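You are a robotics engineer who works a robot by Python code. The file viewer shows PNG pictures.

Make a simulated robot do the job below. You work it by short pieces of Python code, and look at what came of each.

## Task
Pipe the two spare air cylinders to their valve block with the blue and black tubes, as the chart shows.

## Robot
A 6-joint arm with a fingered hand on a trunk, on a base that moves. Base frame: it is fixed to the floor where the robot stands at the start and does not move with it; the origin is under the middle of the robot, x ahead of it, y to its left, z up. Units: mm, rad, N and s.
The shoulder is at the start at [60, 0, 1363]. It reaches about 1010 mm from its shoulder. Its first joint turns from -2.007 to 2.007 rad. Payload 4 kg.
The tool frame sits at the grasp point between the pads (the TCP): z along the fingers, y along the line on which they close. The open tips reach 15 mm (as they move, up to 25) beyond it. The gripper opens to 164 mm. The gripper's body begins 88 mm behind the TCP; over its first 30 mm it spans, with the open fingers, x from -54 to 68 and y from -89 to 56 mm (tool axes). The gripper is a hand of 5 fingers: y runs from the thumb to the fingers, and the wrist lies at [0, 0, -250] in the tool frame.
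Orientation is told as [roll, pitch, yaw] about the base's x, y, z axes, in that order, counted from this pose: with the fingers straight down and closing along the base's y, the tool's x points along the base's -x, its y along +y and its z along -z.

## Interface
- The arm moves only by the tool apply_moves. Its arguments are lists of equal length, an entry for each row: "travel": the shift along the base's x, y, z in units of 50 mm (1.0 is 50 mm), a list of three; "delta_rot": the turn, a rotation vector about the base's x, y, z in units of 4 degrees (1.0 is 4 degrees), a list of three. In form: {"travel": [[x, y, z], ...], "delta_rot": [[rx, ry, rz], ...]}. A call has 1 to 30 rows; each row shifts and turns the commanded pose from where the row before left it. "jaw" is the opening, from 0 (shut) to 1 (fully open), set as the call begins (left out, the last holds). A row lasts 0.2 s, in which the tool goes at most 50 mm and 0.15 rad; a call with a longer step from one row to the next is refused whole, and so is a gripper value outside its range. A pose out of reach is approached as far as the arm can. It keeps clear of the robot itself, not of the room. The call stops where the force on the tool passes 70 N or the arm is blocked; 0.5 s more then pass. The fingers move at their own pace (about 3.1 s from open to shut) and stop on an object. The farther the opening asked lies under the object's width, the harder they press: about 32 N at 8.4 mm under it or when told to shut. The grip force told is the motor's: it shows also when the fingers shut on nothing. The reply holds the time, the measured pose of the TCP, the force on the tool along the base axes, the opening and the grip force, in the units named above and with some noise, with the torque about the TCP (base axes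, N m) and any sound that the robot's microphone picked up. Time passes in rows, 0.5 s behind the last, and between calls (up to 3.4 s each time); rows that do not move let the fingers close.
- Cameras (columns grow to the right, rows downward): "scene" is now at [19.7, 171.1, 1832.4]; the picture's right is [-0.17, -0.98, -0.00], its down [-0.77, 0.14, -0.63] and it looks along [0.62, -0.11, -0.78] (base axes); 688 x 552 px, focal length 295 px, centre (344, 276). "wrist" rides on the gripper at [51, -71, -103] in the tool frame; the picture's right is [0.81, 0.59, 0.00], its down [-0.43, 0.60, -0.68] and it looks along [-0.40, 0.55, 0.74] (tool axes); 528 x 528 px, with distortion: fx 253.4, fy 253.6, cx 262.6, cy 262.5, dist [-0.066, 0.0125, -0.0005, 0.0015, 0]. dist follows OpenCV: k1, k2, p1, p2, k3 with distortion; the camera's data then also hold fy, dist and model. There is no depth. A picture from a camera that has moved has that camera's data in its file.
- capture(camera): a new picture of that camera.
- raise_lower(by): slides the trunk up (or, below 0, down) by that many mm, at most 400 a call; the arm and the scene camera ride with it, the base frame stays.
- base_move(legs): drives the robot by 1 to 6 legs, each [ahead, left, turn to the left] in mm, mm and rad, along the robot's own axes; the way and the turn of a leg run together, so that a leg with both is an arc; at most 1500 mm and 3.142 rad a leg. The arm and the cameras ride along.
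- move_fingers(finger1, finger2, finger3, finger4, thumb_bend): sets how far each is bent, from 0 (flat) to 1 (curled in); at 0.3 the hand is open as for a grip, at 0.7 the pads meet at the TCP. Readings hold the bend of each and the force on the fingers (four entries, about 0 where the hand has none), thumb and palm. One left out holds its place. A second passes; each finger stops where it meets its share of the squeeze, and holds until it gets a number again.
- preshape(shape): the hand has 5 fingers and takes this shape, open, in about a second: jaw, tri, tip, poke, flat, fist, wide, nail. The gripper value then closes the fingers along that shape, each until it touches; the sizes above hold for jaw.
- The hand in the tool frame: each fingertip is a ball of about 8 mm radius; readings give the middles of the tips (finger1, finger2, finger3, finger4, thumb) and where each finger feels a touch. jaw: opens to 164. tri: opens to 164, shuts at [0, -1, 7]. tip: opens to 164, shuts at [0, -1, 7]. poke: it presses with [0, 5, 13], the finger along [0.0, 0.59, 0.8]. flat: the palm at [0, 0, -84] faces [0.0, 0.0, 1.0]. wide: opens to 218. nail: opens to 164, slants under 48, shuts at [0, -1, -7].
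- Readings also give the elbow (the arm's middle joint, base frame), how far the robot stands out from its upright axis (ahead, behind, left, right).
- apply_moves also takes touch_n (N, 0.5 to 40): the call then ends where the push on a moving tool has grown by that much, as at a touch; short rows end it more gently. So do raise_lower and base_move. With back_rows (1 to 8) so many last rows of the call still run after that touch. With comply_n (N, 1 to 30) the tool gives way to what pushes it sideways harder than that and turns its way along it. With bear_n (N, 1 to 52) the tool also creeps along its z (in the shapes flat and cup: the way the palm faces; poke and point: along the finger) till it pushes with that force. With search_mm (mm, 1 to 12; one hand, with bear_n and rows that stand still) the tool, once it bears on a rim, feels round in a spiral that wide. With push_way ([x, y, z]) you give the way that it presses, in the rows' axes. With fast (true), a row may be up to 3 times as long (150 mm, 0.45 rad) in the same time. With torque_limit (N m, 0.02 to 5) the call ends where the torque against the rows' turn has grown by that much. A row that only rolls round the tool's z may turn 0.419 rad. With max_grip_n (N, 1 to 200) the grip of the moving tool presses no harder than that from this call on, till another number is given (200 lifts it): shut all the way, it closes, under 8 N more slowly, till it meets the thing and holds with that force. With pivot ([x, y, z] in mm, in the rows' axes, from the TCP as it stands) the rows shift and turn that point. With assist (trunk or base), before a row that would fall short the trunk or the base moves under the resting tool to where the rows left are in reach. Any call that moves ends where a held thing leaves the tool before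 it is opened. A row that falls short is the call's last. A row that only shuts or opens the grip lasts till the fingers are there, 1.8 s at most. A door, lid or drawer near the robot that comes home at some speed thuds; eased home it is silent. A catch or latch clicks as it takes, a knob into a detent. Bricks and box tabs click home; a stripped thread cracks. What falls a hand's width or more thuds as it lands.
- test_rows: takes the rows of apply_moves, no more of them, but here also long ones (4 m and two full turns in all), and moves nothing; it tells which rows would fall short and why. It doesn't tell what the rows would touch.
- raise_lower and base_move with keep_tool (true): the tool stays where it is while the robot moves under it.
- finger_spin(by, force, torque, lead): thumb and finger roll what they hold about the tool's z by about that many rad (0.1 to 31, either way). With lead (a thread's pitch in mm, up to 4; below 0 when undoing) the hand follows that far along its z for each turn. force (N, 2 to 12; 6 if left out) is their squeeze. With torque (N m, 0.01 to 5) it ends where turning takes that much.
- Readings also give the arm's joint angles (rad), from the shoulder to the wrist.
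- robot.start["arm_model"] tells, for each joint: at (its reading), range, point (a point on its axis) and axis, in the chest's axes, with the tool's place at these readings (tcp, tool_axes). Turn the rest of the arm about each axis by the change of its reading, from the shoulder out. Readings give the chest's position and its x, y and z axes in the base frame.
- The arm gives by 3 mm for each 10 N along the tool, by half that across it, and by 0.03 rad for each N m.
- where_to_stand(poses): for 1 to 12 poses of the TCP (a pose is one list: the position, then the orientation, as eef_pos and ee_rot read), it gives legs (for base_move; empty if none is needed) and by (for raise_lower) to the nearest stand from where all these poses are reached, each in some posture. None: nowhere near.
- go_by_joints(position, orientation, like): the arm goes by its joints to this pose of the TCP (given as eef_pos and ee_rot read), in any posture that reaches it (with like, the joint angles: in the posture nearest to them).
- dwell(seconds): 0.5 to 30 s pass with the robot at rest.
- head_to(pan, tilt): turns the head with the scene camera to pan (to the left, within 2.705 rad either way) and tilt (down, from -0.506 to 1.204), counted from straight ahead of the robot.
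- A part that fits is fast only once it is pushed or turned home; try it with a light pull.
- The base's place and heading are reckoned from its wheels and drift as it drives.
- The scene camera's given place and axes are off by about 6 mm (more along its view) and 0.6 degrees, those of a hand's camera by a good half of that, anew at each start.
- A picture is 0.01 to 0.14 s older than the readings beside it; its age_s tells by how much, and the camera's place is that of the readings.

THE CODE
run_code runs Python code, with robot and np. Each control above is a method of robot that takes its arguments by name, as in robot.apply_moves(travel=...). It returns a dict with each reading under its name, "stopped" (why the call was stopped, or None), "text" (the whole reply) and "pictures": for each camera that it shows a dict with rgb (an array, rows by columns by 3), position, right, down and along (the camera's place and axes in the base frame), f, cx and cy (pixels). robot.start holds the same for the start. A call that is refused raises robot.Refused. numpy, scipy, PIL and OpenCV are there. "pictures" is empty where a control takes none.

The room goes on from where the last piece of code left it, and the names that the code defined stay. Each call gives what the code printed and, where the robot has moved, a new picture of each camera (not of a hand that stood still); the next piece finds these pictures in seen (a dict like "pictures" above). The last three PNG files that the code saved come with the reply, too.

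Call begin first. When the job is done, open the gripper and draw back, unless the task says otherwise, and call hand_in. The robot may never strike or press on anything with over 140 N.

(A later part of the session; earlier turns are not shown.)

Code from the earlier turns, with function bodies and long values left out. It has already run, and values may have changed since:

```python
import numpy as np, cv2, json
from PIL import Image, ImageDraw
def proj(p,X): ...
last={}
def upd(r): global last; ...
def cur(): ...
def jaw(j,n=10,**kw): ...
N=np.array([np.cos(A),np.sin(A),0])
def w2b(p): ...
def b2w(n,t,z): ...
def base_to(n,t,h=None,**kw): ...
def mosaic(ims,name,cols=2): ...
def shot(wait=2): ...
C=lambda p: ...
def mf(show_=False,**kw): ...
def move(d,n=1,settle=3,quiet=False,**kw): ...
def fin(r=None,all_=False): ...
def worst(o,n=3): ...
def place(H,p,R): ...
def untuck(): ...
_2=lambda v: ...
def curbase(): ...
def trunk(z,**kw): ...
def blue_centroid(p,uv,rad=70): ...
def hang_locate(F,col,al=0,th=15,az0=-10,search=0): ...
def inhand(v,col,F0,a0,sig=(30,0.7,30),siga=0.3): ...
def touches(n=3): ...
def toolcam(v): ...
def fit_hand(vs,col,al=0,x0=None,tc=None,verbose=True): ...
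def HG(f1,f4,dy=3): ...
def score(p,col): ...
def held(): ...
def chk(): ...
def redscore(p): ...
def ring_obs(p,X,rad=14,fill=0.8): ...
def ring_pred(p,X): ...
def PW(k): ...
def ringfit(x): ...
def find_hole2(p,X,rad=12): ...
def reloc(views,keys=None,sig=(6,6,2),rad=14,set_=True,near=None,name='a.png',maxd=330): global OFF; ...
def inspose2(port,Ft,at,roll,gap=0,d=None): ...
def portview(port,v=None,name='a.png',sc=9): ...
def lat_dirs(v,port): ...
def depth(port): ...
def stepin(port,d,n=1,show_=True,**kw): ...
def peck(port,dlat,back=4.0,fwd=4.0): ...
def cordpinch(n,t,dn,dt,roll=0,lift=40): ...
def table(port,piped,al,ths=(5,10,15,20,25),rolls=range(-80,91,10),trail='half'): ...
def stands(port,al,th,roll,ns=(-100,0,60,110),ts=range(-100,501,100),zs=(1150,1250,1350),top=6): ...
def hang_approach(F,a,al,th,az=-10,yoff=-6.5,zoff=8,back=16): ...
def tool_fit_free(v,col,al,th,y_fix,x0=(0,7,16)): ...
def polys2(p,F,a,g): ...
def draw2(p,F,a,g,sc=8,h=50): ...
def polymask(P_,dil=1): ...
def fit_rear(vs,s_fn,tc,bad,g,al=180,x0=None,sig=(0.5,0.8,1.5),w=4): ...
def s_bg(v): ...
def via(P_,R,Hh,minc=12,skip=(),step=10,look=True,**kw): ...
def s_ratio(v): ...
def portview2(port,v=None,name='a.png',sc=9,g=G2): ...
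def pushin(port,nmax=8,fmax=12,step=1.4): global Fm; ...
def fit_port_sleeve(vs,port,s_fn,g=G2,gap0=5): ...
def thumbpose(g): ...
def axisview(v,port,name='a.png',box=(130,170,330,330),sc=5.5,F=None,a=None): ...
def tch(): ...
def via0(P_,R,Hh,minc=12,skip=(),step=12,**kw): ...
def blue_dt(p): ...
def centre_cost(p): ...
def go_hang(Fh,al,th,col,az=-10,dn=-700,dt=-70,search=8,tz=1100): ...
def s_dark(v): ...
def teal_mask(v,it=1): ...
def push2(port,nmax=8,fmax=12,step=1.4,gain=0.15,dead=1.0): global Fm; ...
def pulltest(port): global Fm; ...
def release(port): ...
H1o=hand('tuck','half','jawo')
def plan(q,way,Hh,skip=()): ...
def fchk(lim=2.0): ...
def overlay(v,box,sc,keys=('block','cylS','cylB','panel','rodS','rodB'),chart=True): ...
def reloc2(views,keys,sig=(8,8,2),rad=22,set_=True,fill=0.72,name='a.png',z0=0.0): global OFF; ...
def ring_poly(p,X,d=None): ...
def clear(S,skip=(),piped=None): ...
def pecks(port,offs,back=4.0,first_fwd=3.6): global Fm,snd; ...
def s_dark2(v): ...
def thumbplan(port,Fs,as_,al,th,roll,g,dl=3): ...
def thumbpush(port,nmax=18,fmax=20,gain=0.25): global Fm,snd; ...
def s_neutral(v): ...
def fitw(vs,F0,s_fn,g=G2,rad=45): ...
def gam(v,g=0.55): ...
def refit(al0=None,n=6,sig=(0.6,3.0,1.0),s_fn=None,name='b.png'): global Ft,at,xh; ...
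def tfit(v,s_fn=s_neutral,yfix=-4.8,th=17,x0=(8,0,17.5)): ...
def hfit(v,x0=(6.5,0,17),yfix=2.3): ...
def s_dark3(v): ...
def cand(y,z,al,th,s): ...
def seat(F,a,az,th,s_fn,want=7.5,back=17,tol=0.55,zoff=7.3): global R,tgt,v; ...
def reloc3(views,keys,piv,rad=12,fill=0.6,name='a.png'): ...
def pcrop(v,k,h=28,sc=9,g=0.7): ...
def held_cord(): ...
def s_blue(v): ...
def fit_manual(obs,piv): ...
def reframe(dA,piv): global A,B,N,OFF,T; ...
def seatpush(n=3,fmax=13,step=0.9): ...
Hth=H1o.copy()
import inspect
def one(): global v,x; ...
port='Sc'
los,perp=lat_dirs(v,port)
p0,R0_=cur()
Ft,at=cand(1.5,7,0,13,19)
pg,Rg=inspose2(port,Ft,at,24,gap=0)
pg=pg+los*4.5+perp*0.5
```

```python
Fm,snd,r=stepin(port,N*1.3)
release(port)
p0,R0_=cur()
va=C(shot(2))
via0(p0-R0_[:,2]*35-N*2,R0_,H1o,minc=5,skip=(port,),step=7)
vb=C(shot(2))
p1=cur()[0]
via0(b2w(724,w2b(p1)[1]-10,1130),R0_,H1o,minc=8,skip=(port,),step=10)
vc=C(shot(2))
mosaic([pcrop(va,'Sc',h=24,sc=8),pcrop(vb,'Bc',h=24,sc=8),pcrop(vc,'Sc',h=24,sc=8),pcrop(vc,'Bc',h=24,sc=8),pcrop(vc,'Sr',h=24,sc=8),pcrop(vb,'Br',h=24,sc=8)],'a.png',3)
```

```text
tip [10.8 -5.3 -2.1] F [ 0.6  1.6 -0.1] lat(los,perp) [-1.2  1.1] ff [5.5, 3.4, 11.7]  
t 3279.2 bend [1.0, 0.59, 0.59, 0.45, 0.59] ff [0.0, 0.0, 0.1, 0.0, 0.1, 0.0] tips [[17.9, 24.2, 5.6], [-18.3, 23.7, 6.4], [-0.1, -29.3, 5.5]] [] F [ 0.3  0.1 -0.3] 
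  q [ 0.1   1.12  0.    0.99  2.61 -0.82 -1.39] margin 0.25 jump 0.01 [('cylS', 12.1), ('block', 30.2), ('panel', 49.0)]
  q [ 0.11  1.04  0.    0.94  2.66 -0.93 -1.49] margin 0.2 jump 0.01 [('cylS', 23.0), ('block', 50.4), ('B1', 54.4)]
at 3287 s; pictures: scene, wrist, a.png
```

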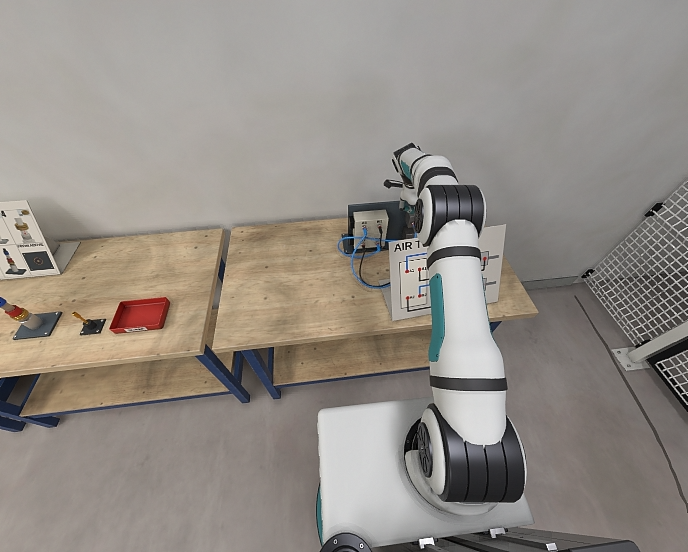

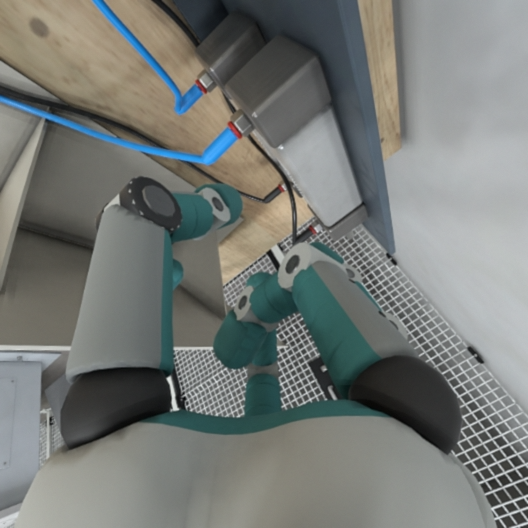

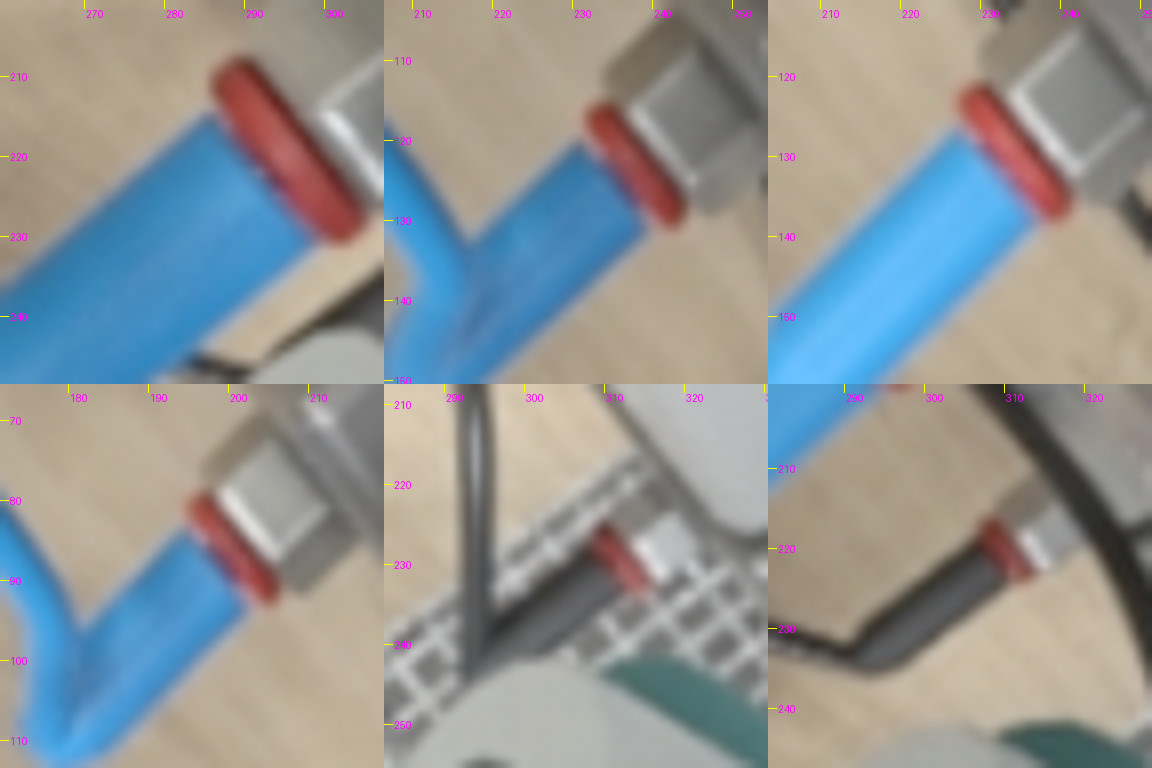

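```python
p0,R0_=cur();b=curbase();pb=w2b(p0)
q=plan(np.array(last['joint angles']),[(p0,R0_,b),(b2w(722,-200,1130),R0_,b),(b2w(722,-200,1130),R0_,(-100,60,0,1330)),(b2w(722,-60,1100),R0_,(-100,60,0,1330))],H1o)
via0(b2w(722,-200,1130),R0_,H1o,step=10)
vd=C(shot(2))
base_to(-100,60,keep_tool=True)
via0(b2w(722,-110,1110),R0_,H1o,step=10)
ve=C(shot(2))
via0(b2w(722,-30,1080),R0_,H1o,step=10)
vf=C(shot(2))
mosaic([pcrop(x,k,h=22,sc=8) for x in (vd,ve,vf) for k in ('A1','B1','A2','B2')],'a.png',4)
```

```text
[ 722. -200. 1130.] (np.float64(-97.07826547264138), np.float64(-130.30491308014203), -0.011000000000000003, np.float64(1329.8)) tether 135  q [-0.05  1.01  0.    0.99  2.63 -0.98 -1.31] margin 0.2 jump 0.01 [('chart2', 63.2), ('block', 64.9), ('cylS', 67.6)]
[ 722. -200. 1130.] (-100, 60, 0, 1330) tether 135  q [ 0.22  1.1   0.    0.83  2.71 -0.93 -1.62] margin 0.16 jump 0.02 [('block', 65.2), ('chart2', 69.2), ('B1', 74.1)]
[ 722.  -60. 1100.] (-100, 60, 0, 1330) tether 99  q [ 0.03  1.06  0.    0.97  2.63 -0.92 -1.36] margin 0.16 jump 0.02 [('block', 49.0), ('sol1', 58.0), ('A1', 59.0)]
  q [-0.05  1.01  0.    0.99  2.63 -0.98 -1.31] margin 0.2 jump 0.01 [('chart2', 63.2), ('block', 64.9), ('cylS', 67.6)]
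base (array([-94.65,  61.37]), 0.062) None tcp [ 723.13 -197.79 1131.5 ]
  q [ 0.1   1.05  0.    0.97  2.64 -0.89 -1.45] margin 0.16 jump 0.01 [('block', 49.7), ('A1', 58.5), ('sol1', 61.2)]
  q [-0.01  1.08  0.    0.99  2.61 -0.9  -1.3 ] margin 0.22 jump 0.01 [('block', 42.6), ('sol1', 49.3), ('A1', 58.2)]
at 3303 s; pictures: scene, wrist, a.png
```

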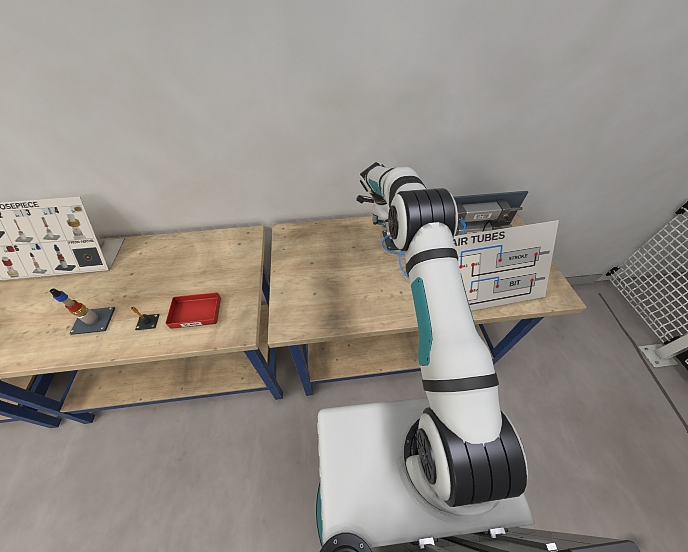

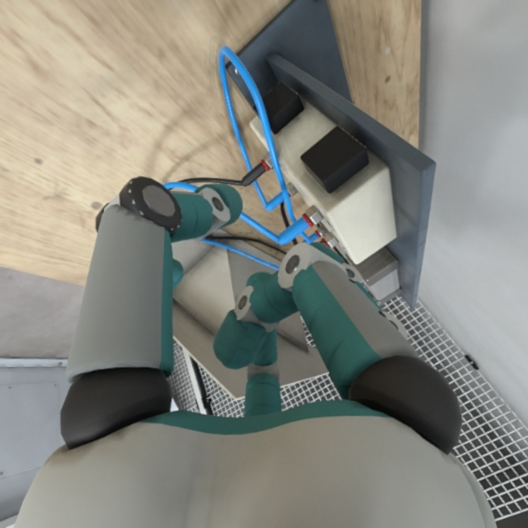

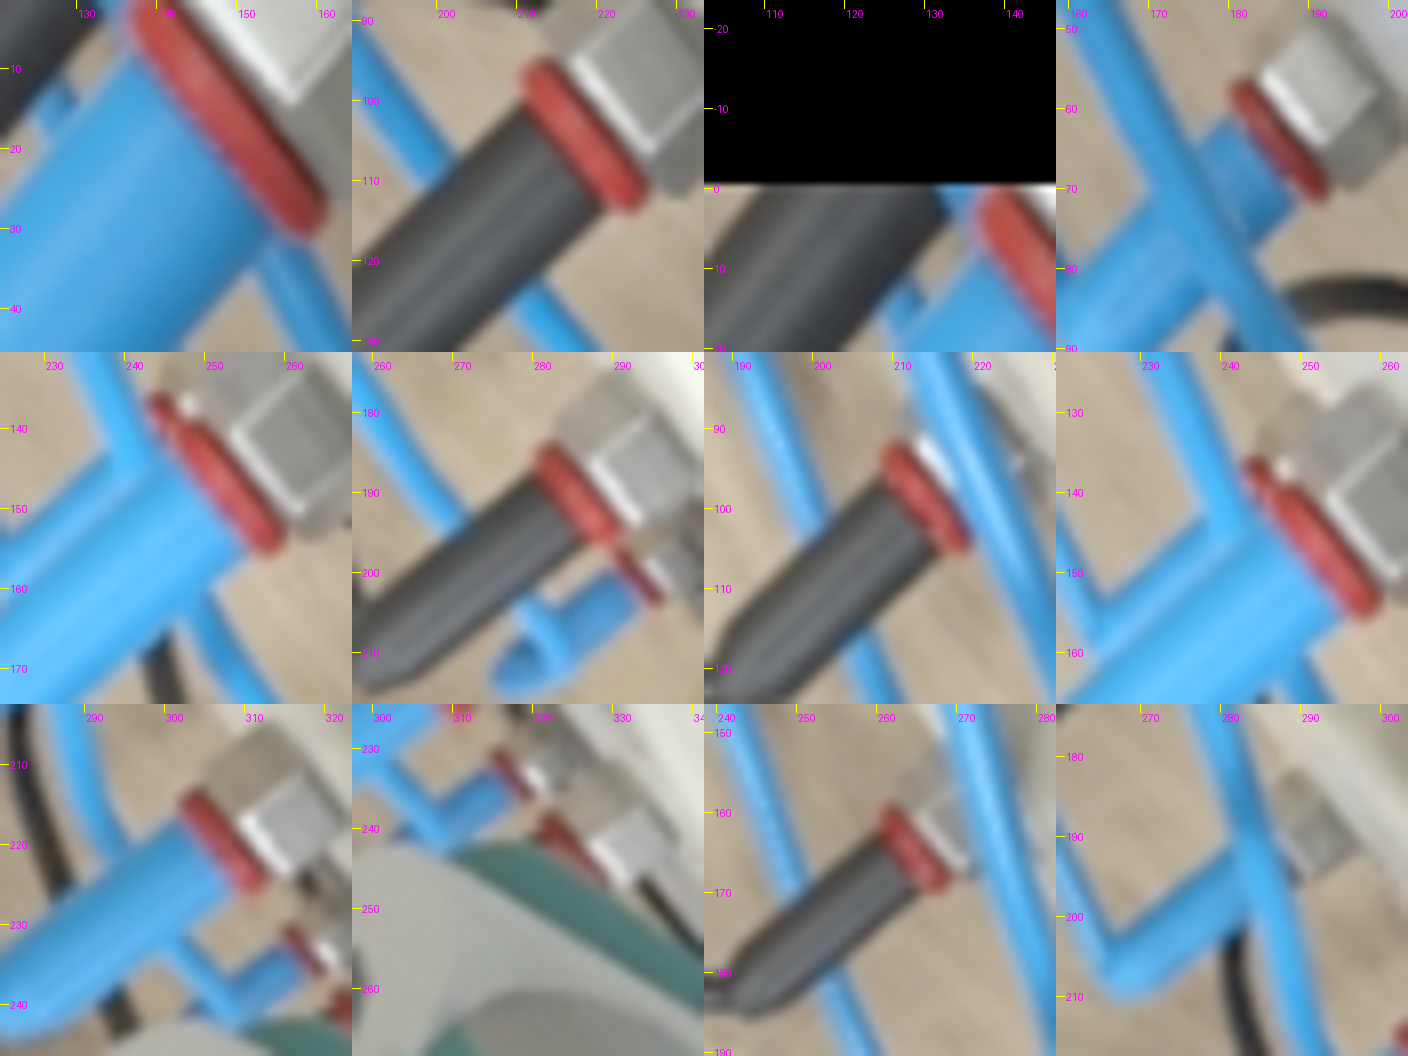

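```python
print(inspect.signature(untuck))
via0(b2w(690,-30,1180),R0_,H1o,step=12)
via0(b2w(560,-10,1230),R0_,H1o,step=15)
base_to(-330,-60);print(last['stopped'])
untuck();fin(all_=True)
```

```text
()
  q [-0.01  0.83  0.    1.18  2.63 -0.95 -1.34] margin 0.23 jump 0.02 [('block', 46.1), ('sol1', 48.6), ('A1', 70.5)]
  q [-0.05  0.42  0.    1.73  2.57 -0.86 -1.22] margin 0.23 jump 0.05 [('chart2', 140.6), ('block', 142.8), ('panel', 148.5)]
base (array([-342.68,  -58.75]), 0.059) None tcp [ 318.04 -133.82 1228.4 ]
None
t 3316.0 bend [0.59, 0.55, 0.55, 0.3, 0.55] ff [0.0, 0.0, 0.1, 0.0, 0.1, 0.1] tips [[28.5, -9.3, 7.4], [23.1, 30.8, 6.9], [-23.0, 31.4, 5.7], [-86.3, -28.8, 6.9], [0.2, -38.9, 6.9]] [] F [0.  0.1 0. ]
at 3316 s; pictures: scene, wrist
```

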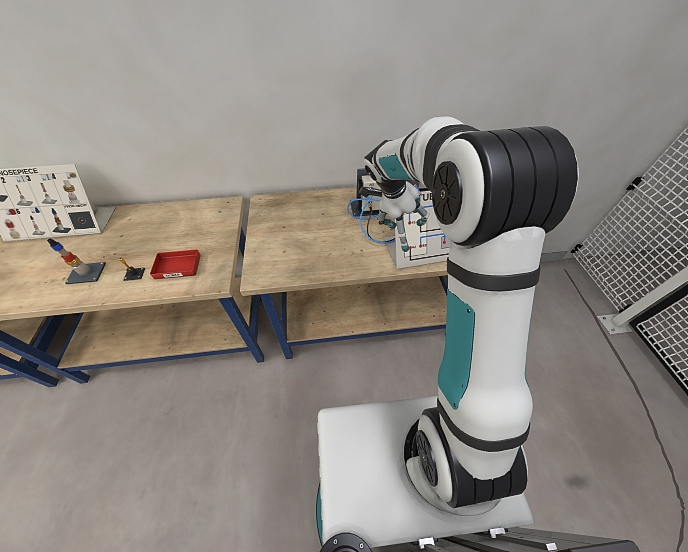

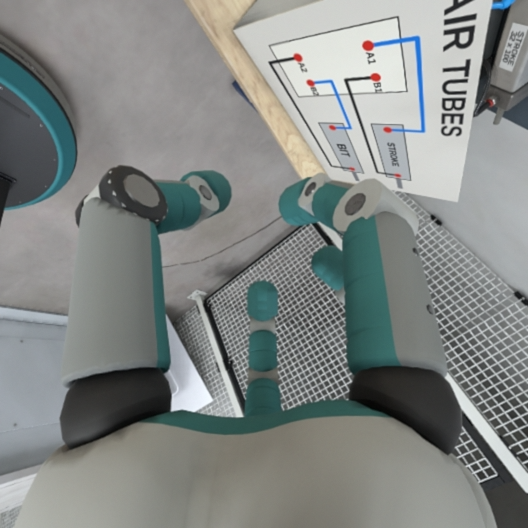

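```python
upd(robot.preshape(shape='jaw'));jaw(1.0,8);fin(all_=True)
vz=C(shot(2))
overlay(gam(vz),(200,0,528,260),3.2).save('b.png')
p0,R0_=cur()
via0(b2w(280,230,1228),R0_,H1o,step=20)
base_to(-330,-220)
r=upd(robot.dwell(seconds=2));print(r['text'][-400:])
s=robot.capture(camera='scene')['pictures']['scene']
c=proj(s,b2w(700,-300,960));x,y=int(c[0]),int(c[1])
Image.fromarray(s['rgb'][max(0,y-70):y+100,x-120:x+130]).resize((1250,850),Image.BICUBIC).save('a.png')
```

```text
t 3318.7 bend [0.3, 0.3, 0.3, 0.3, 0.3] ff [0.0, 0.0, 0.0, 0.0, 0.0, 0.0] tips [[84.8, -28.0, 5.3], [51.5, 72.0, 7.3], [-52.5, 71.6, 6.3], [-86.3, -28.8, 6.9], [-0.5, -89.9, 7.3]] [] F [-0.  0.  0.] 
  q [-0.66  0.68  0.    1.33  2.64 -1.25 -0.77] margin 0.16 jump 0.06 [('chart2', 265.6), ('gusL', 291.1), ('chart1', 359.1)]
base (array([-330.41, -214.14]), 0.053) None tcp [ 292.24   76.02 1227.4 ]
9.9, 7.3]]
joint angles: [-0.667, 0.667, 0.0, 1.33, 2.644, -1.255, -0.768]
elbow: [-66.0, -69.1, 1585.1]
trunk travel left (down, up): [-859.0, 131.0]
robot x, y, heading: [-315.0, -236.5, 0.053]
stands out: [714.0, 336.0, 460.0, 313.0]
chest position: [-312.1, -233.4, 1329.5]
chest axes: [[0.9986, 0.0537, -0.0015], [-0.0537, 0.9986, -0.0023], [0.0014, 0.0023, 1.0]]
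head pan, tilt: [-0.101, 0.901]
at 3328 s; pictures: scene, wrist, b.png, a.png
```

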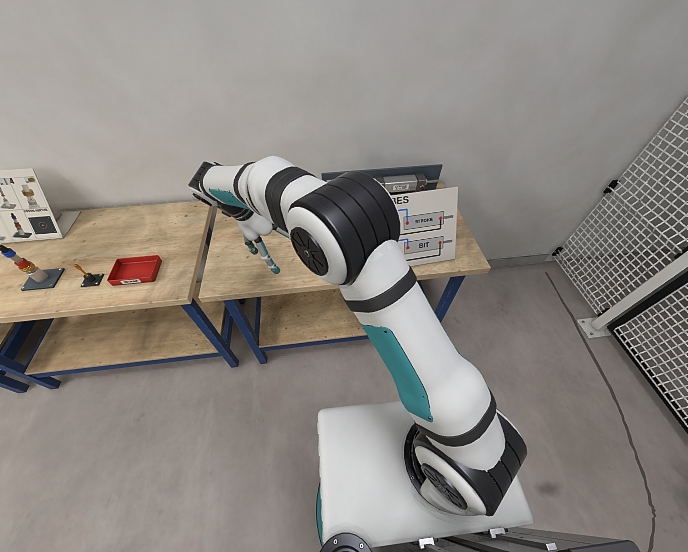

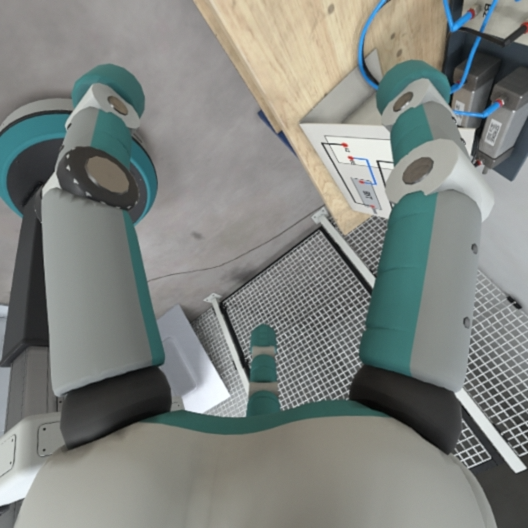

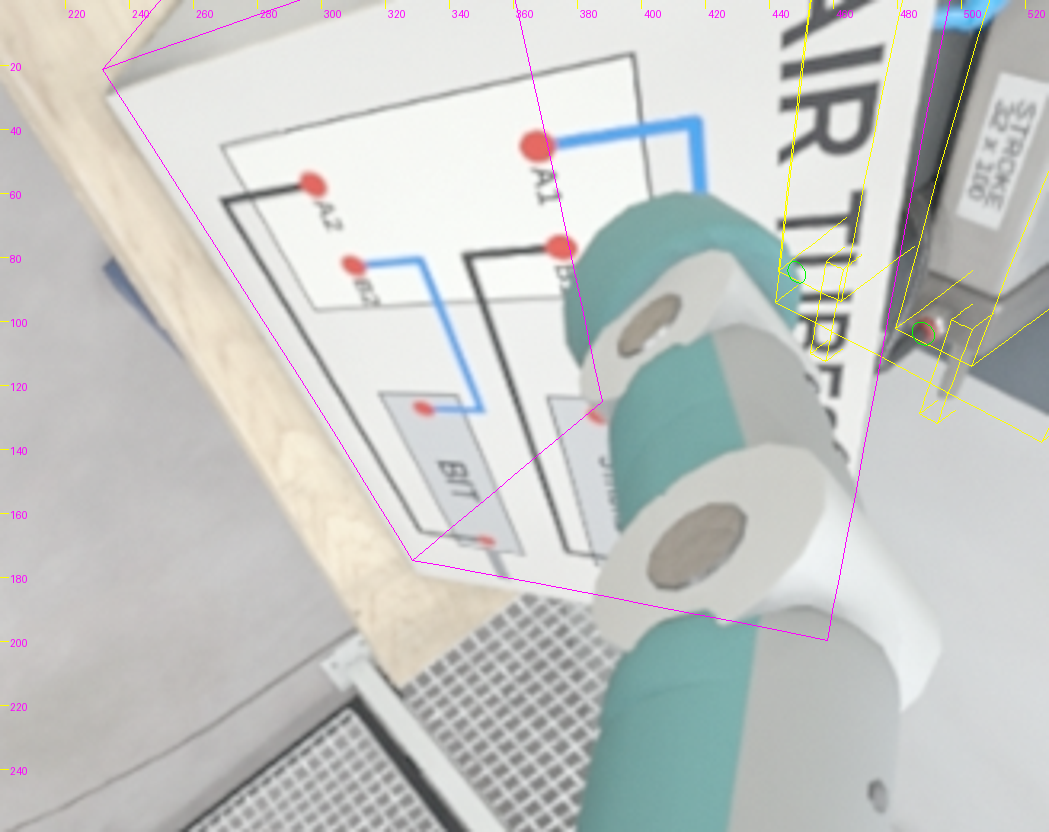

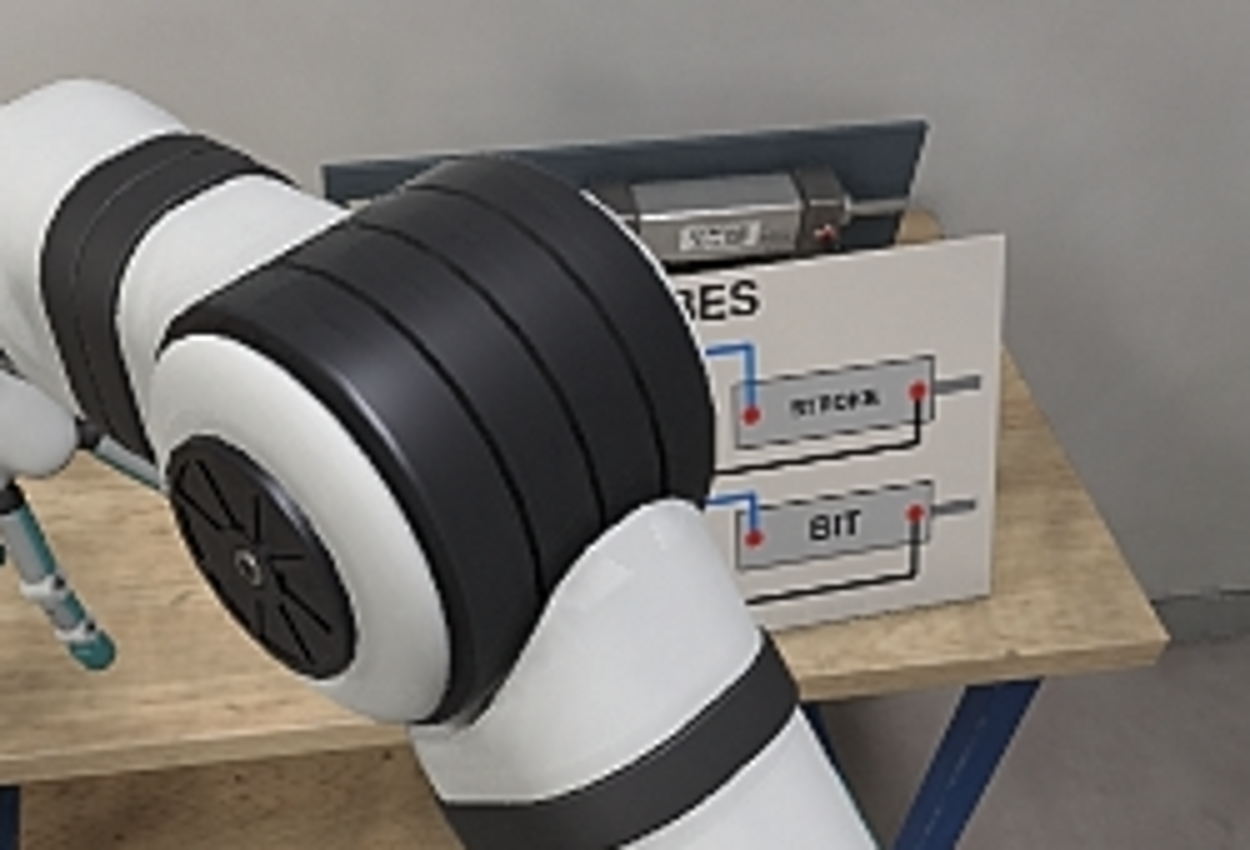

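```python
via0(b2w(270,-330,1260),R0_,H1o,step=20)
base_to(-330,20)
s=robot.capture(camera='scene')['pictures']['scene']
c=proj(s,b2w(680,-230,960));x,y=int(c[0]),int(c[1])
Image.fromarray(s['rgb'][max(0,y-60):y+90,x-100:x+120]).resize((1320,900),Image.BICUBIC).save('a.png')
fin(all_=True);print(w2b(cur()[0]))
```

```text
q [ 0.02  0.23  0.    1.9   2.58 -0.83 -1.3 ] margin 0.16 jump 0.08 [('chart2', 302.4), ('gusL', 318.9), ('chart1', 356.4)]
base (array([-333.36,   26.61]), 0.055) None tcp [ 268.43  -95.56 1260.1 ]
t 3335.9 bend [0.3, 0.3, 0.3, 0.3, 0.3] ff [0.0, 0.1, 0.1, 0.0, 0.0, 0.0] tips [[84.8, -28.0, 5.3], [51.5, 72.0, 7.3], [-52.5, 71.6, 6.3], [-85.3, -27.9, 7.0], [-0.5, -89.9, 7.3]] [] F [0.8 0.  0.2] 
[ 268.43  -95.56 1260.1 ]
at 3336 s; pictures: scene, wrist, a.png
```

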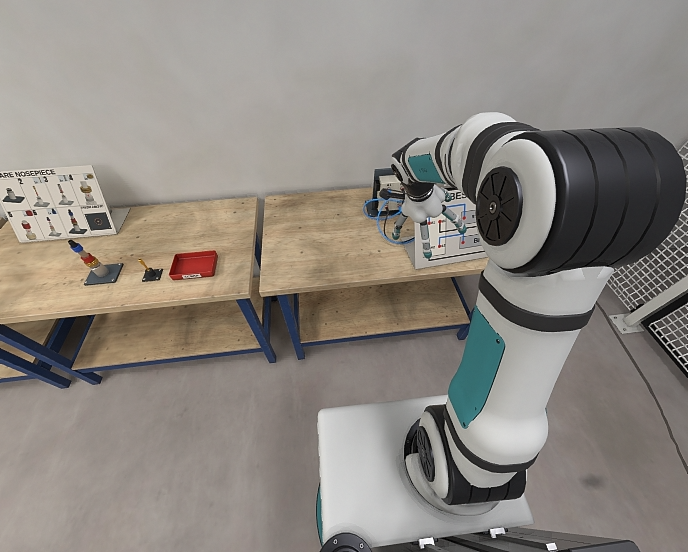

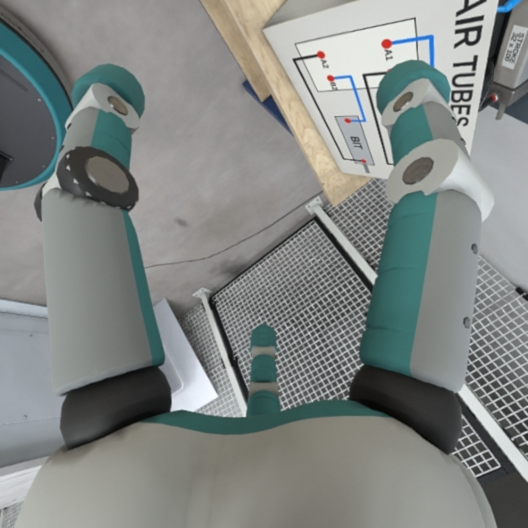

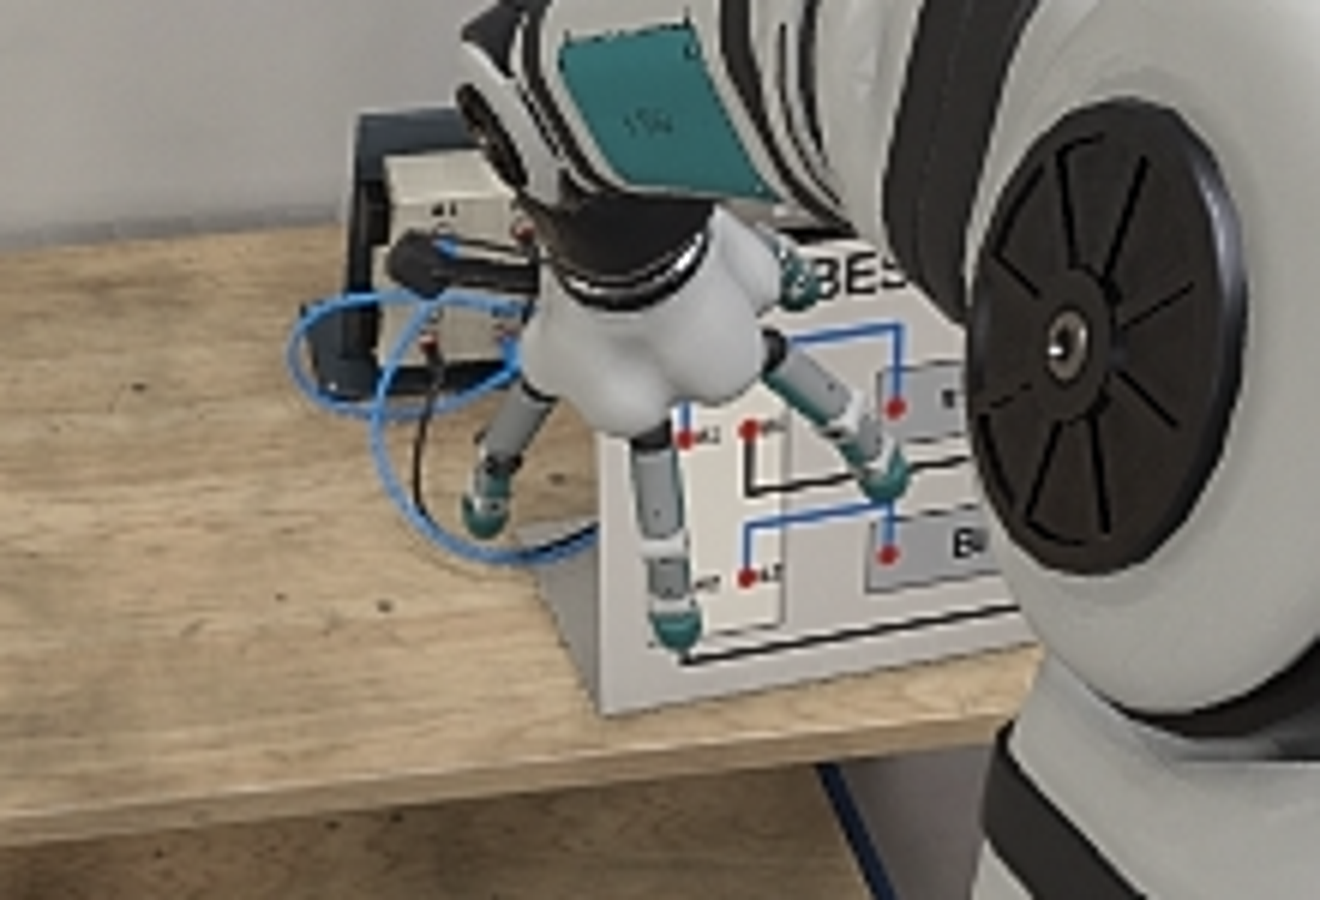

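Request:
hand_in()

```text
Handed in.
```

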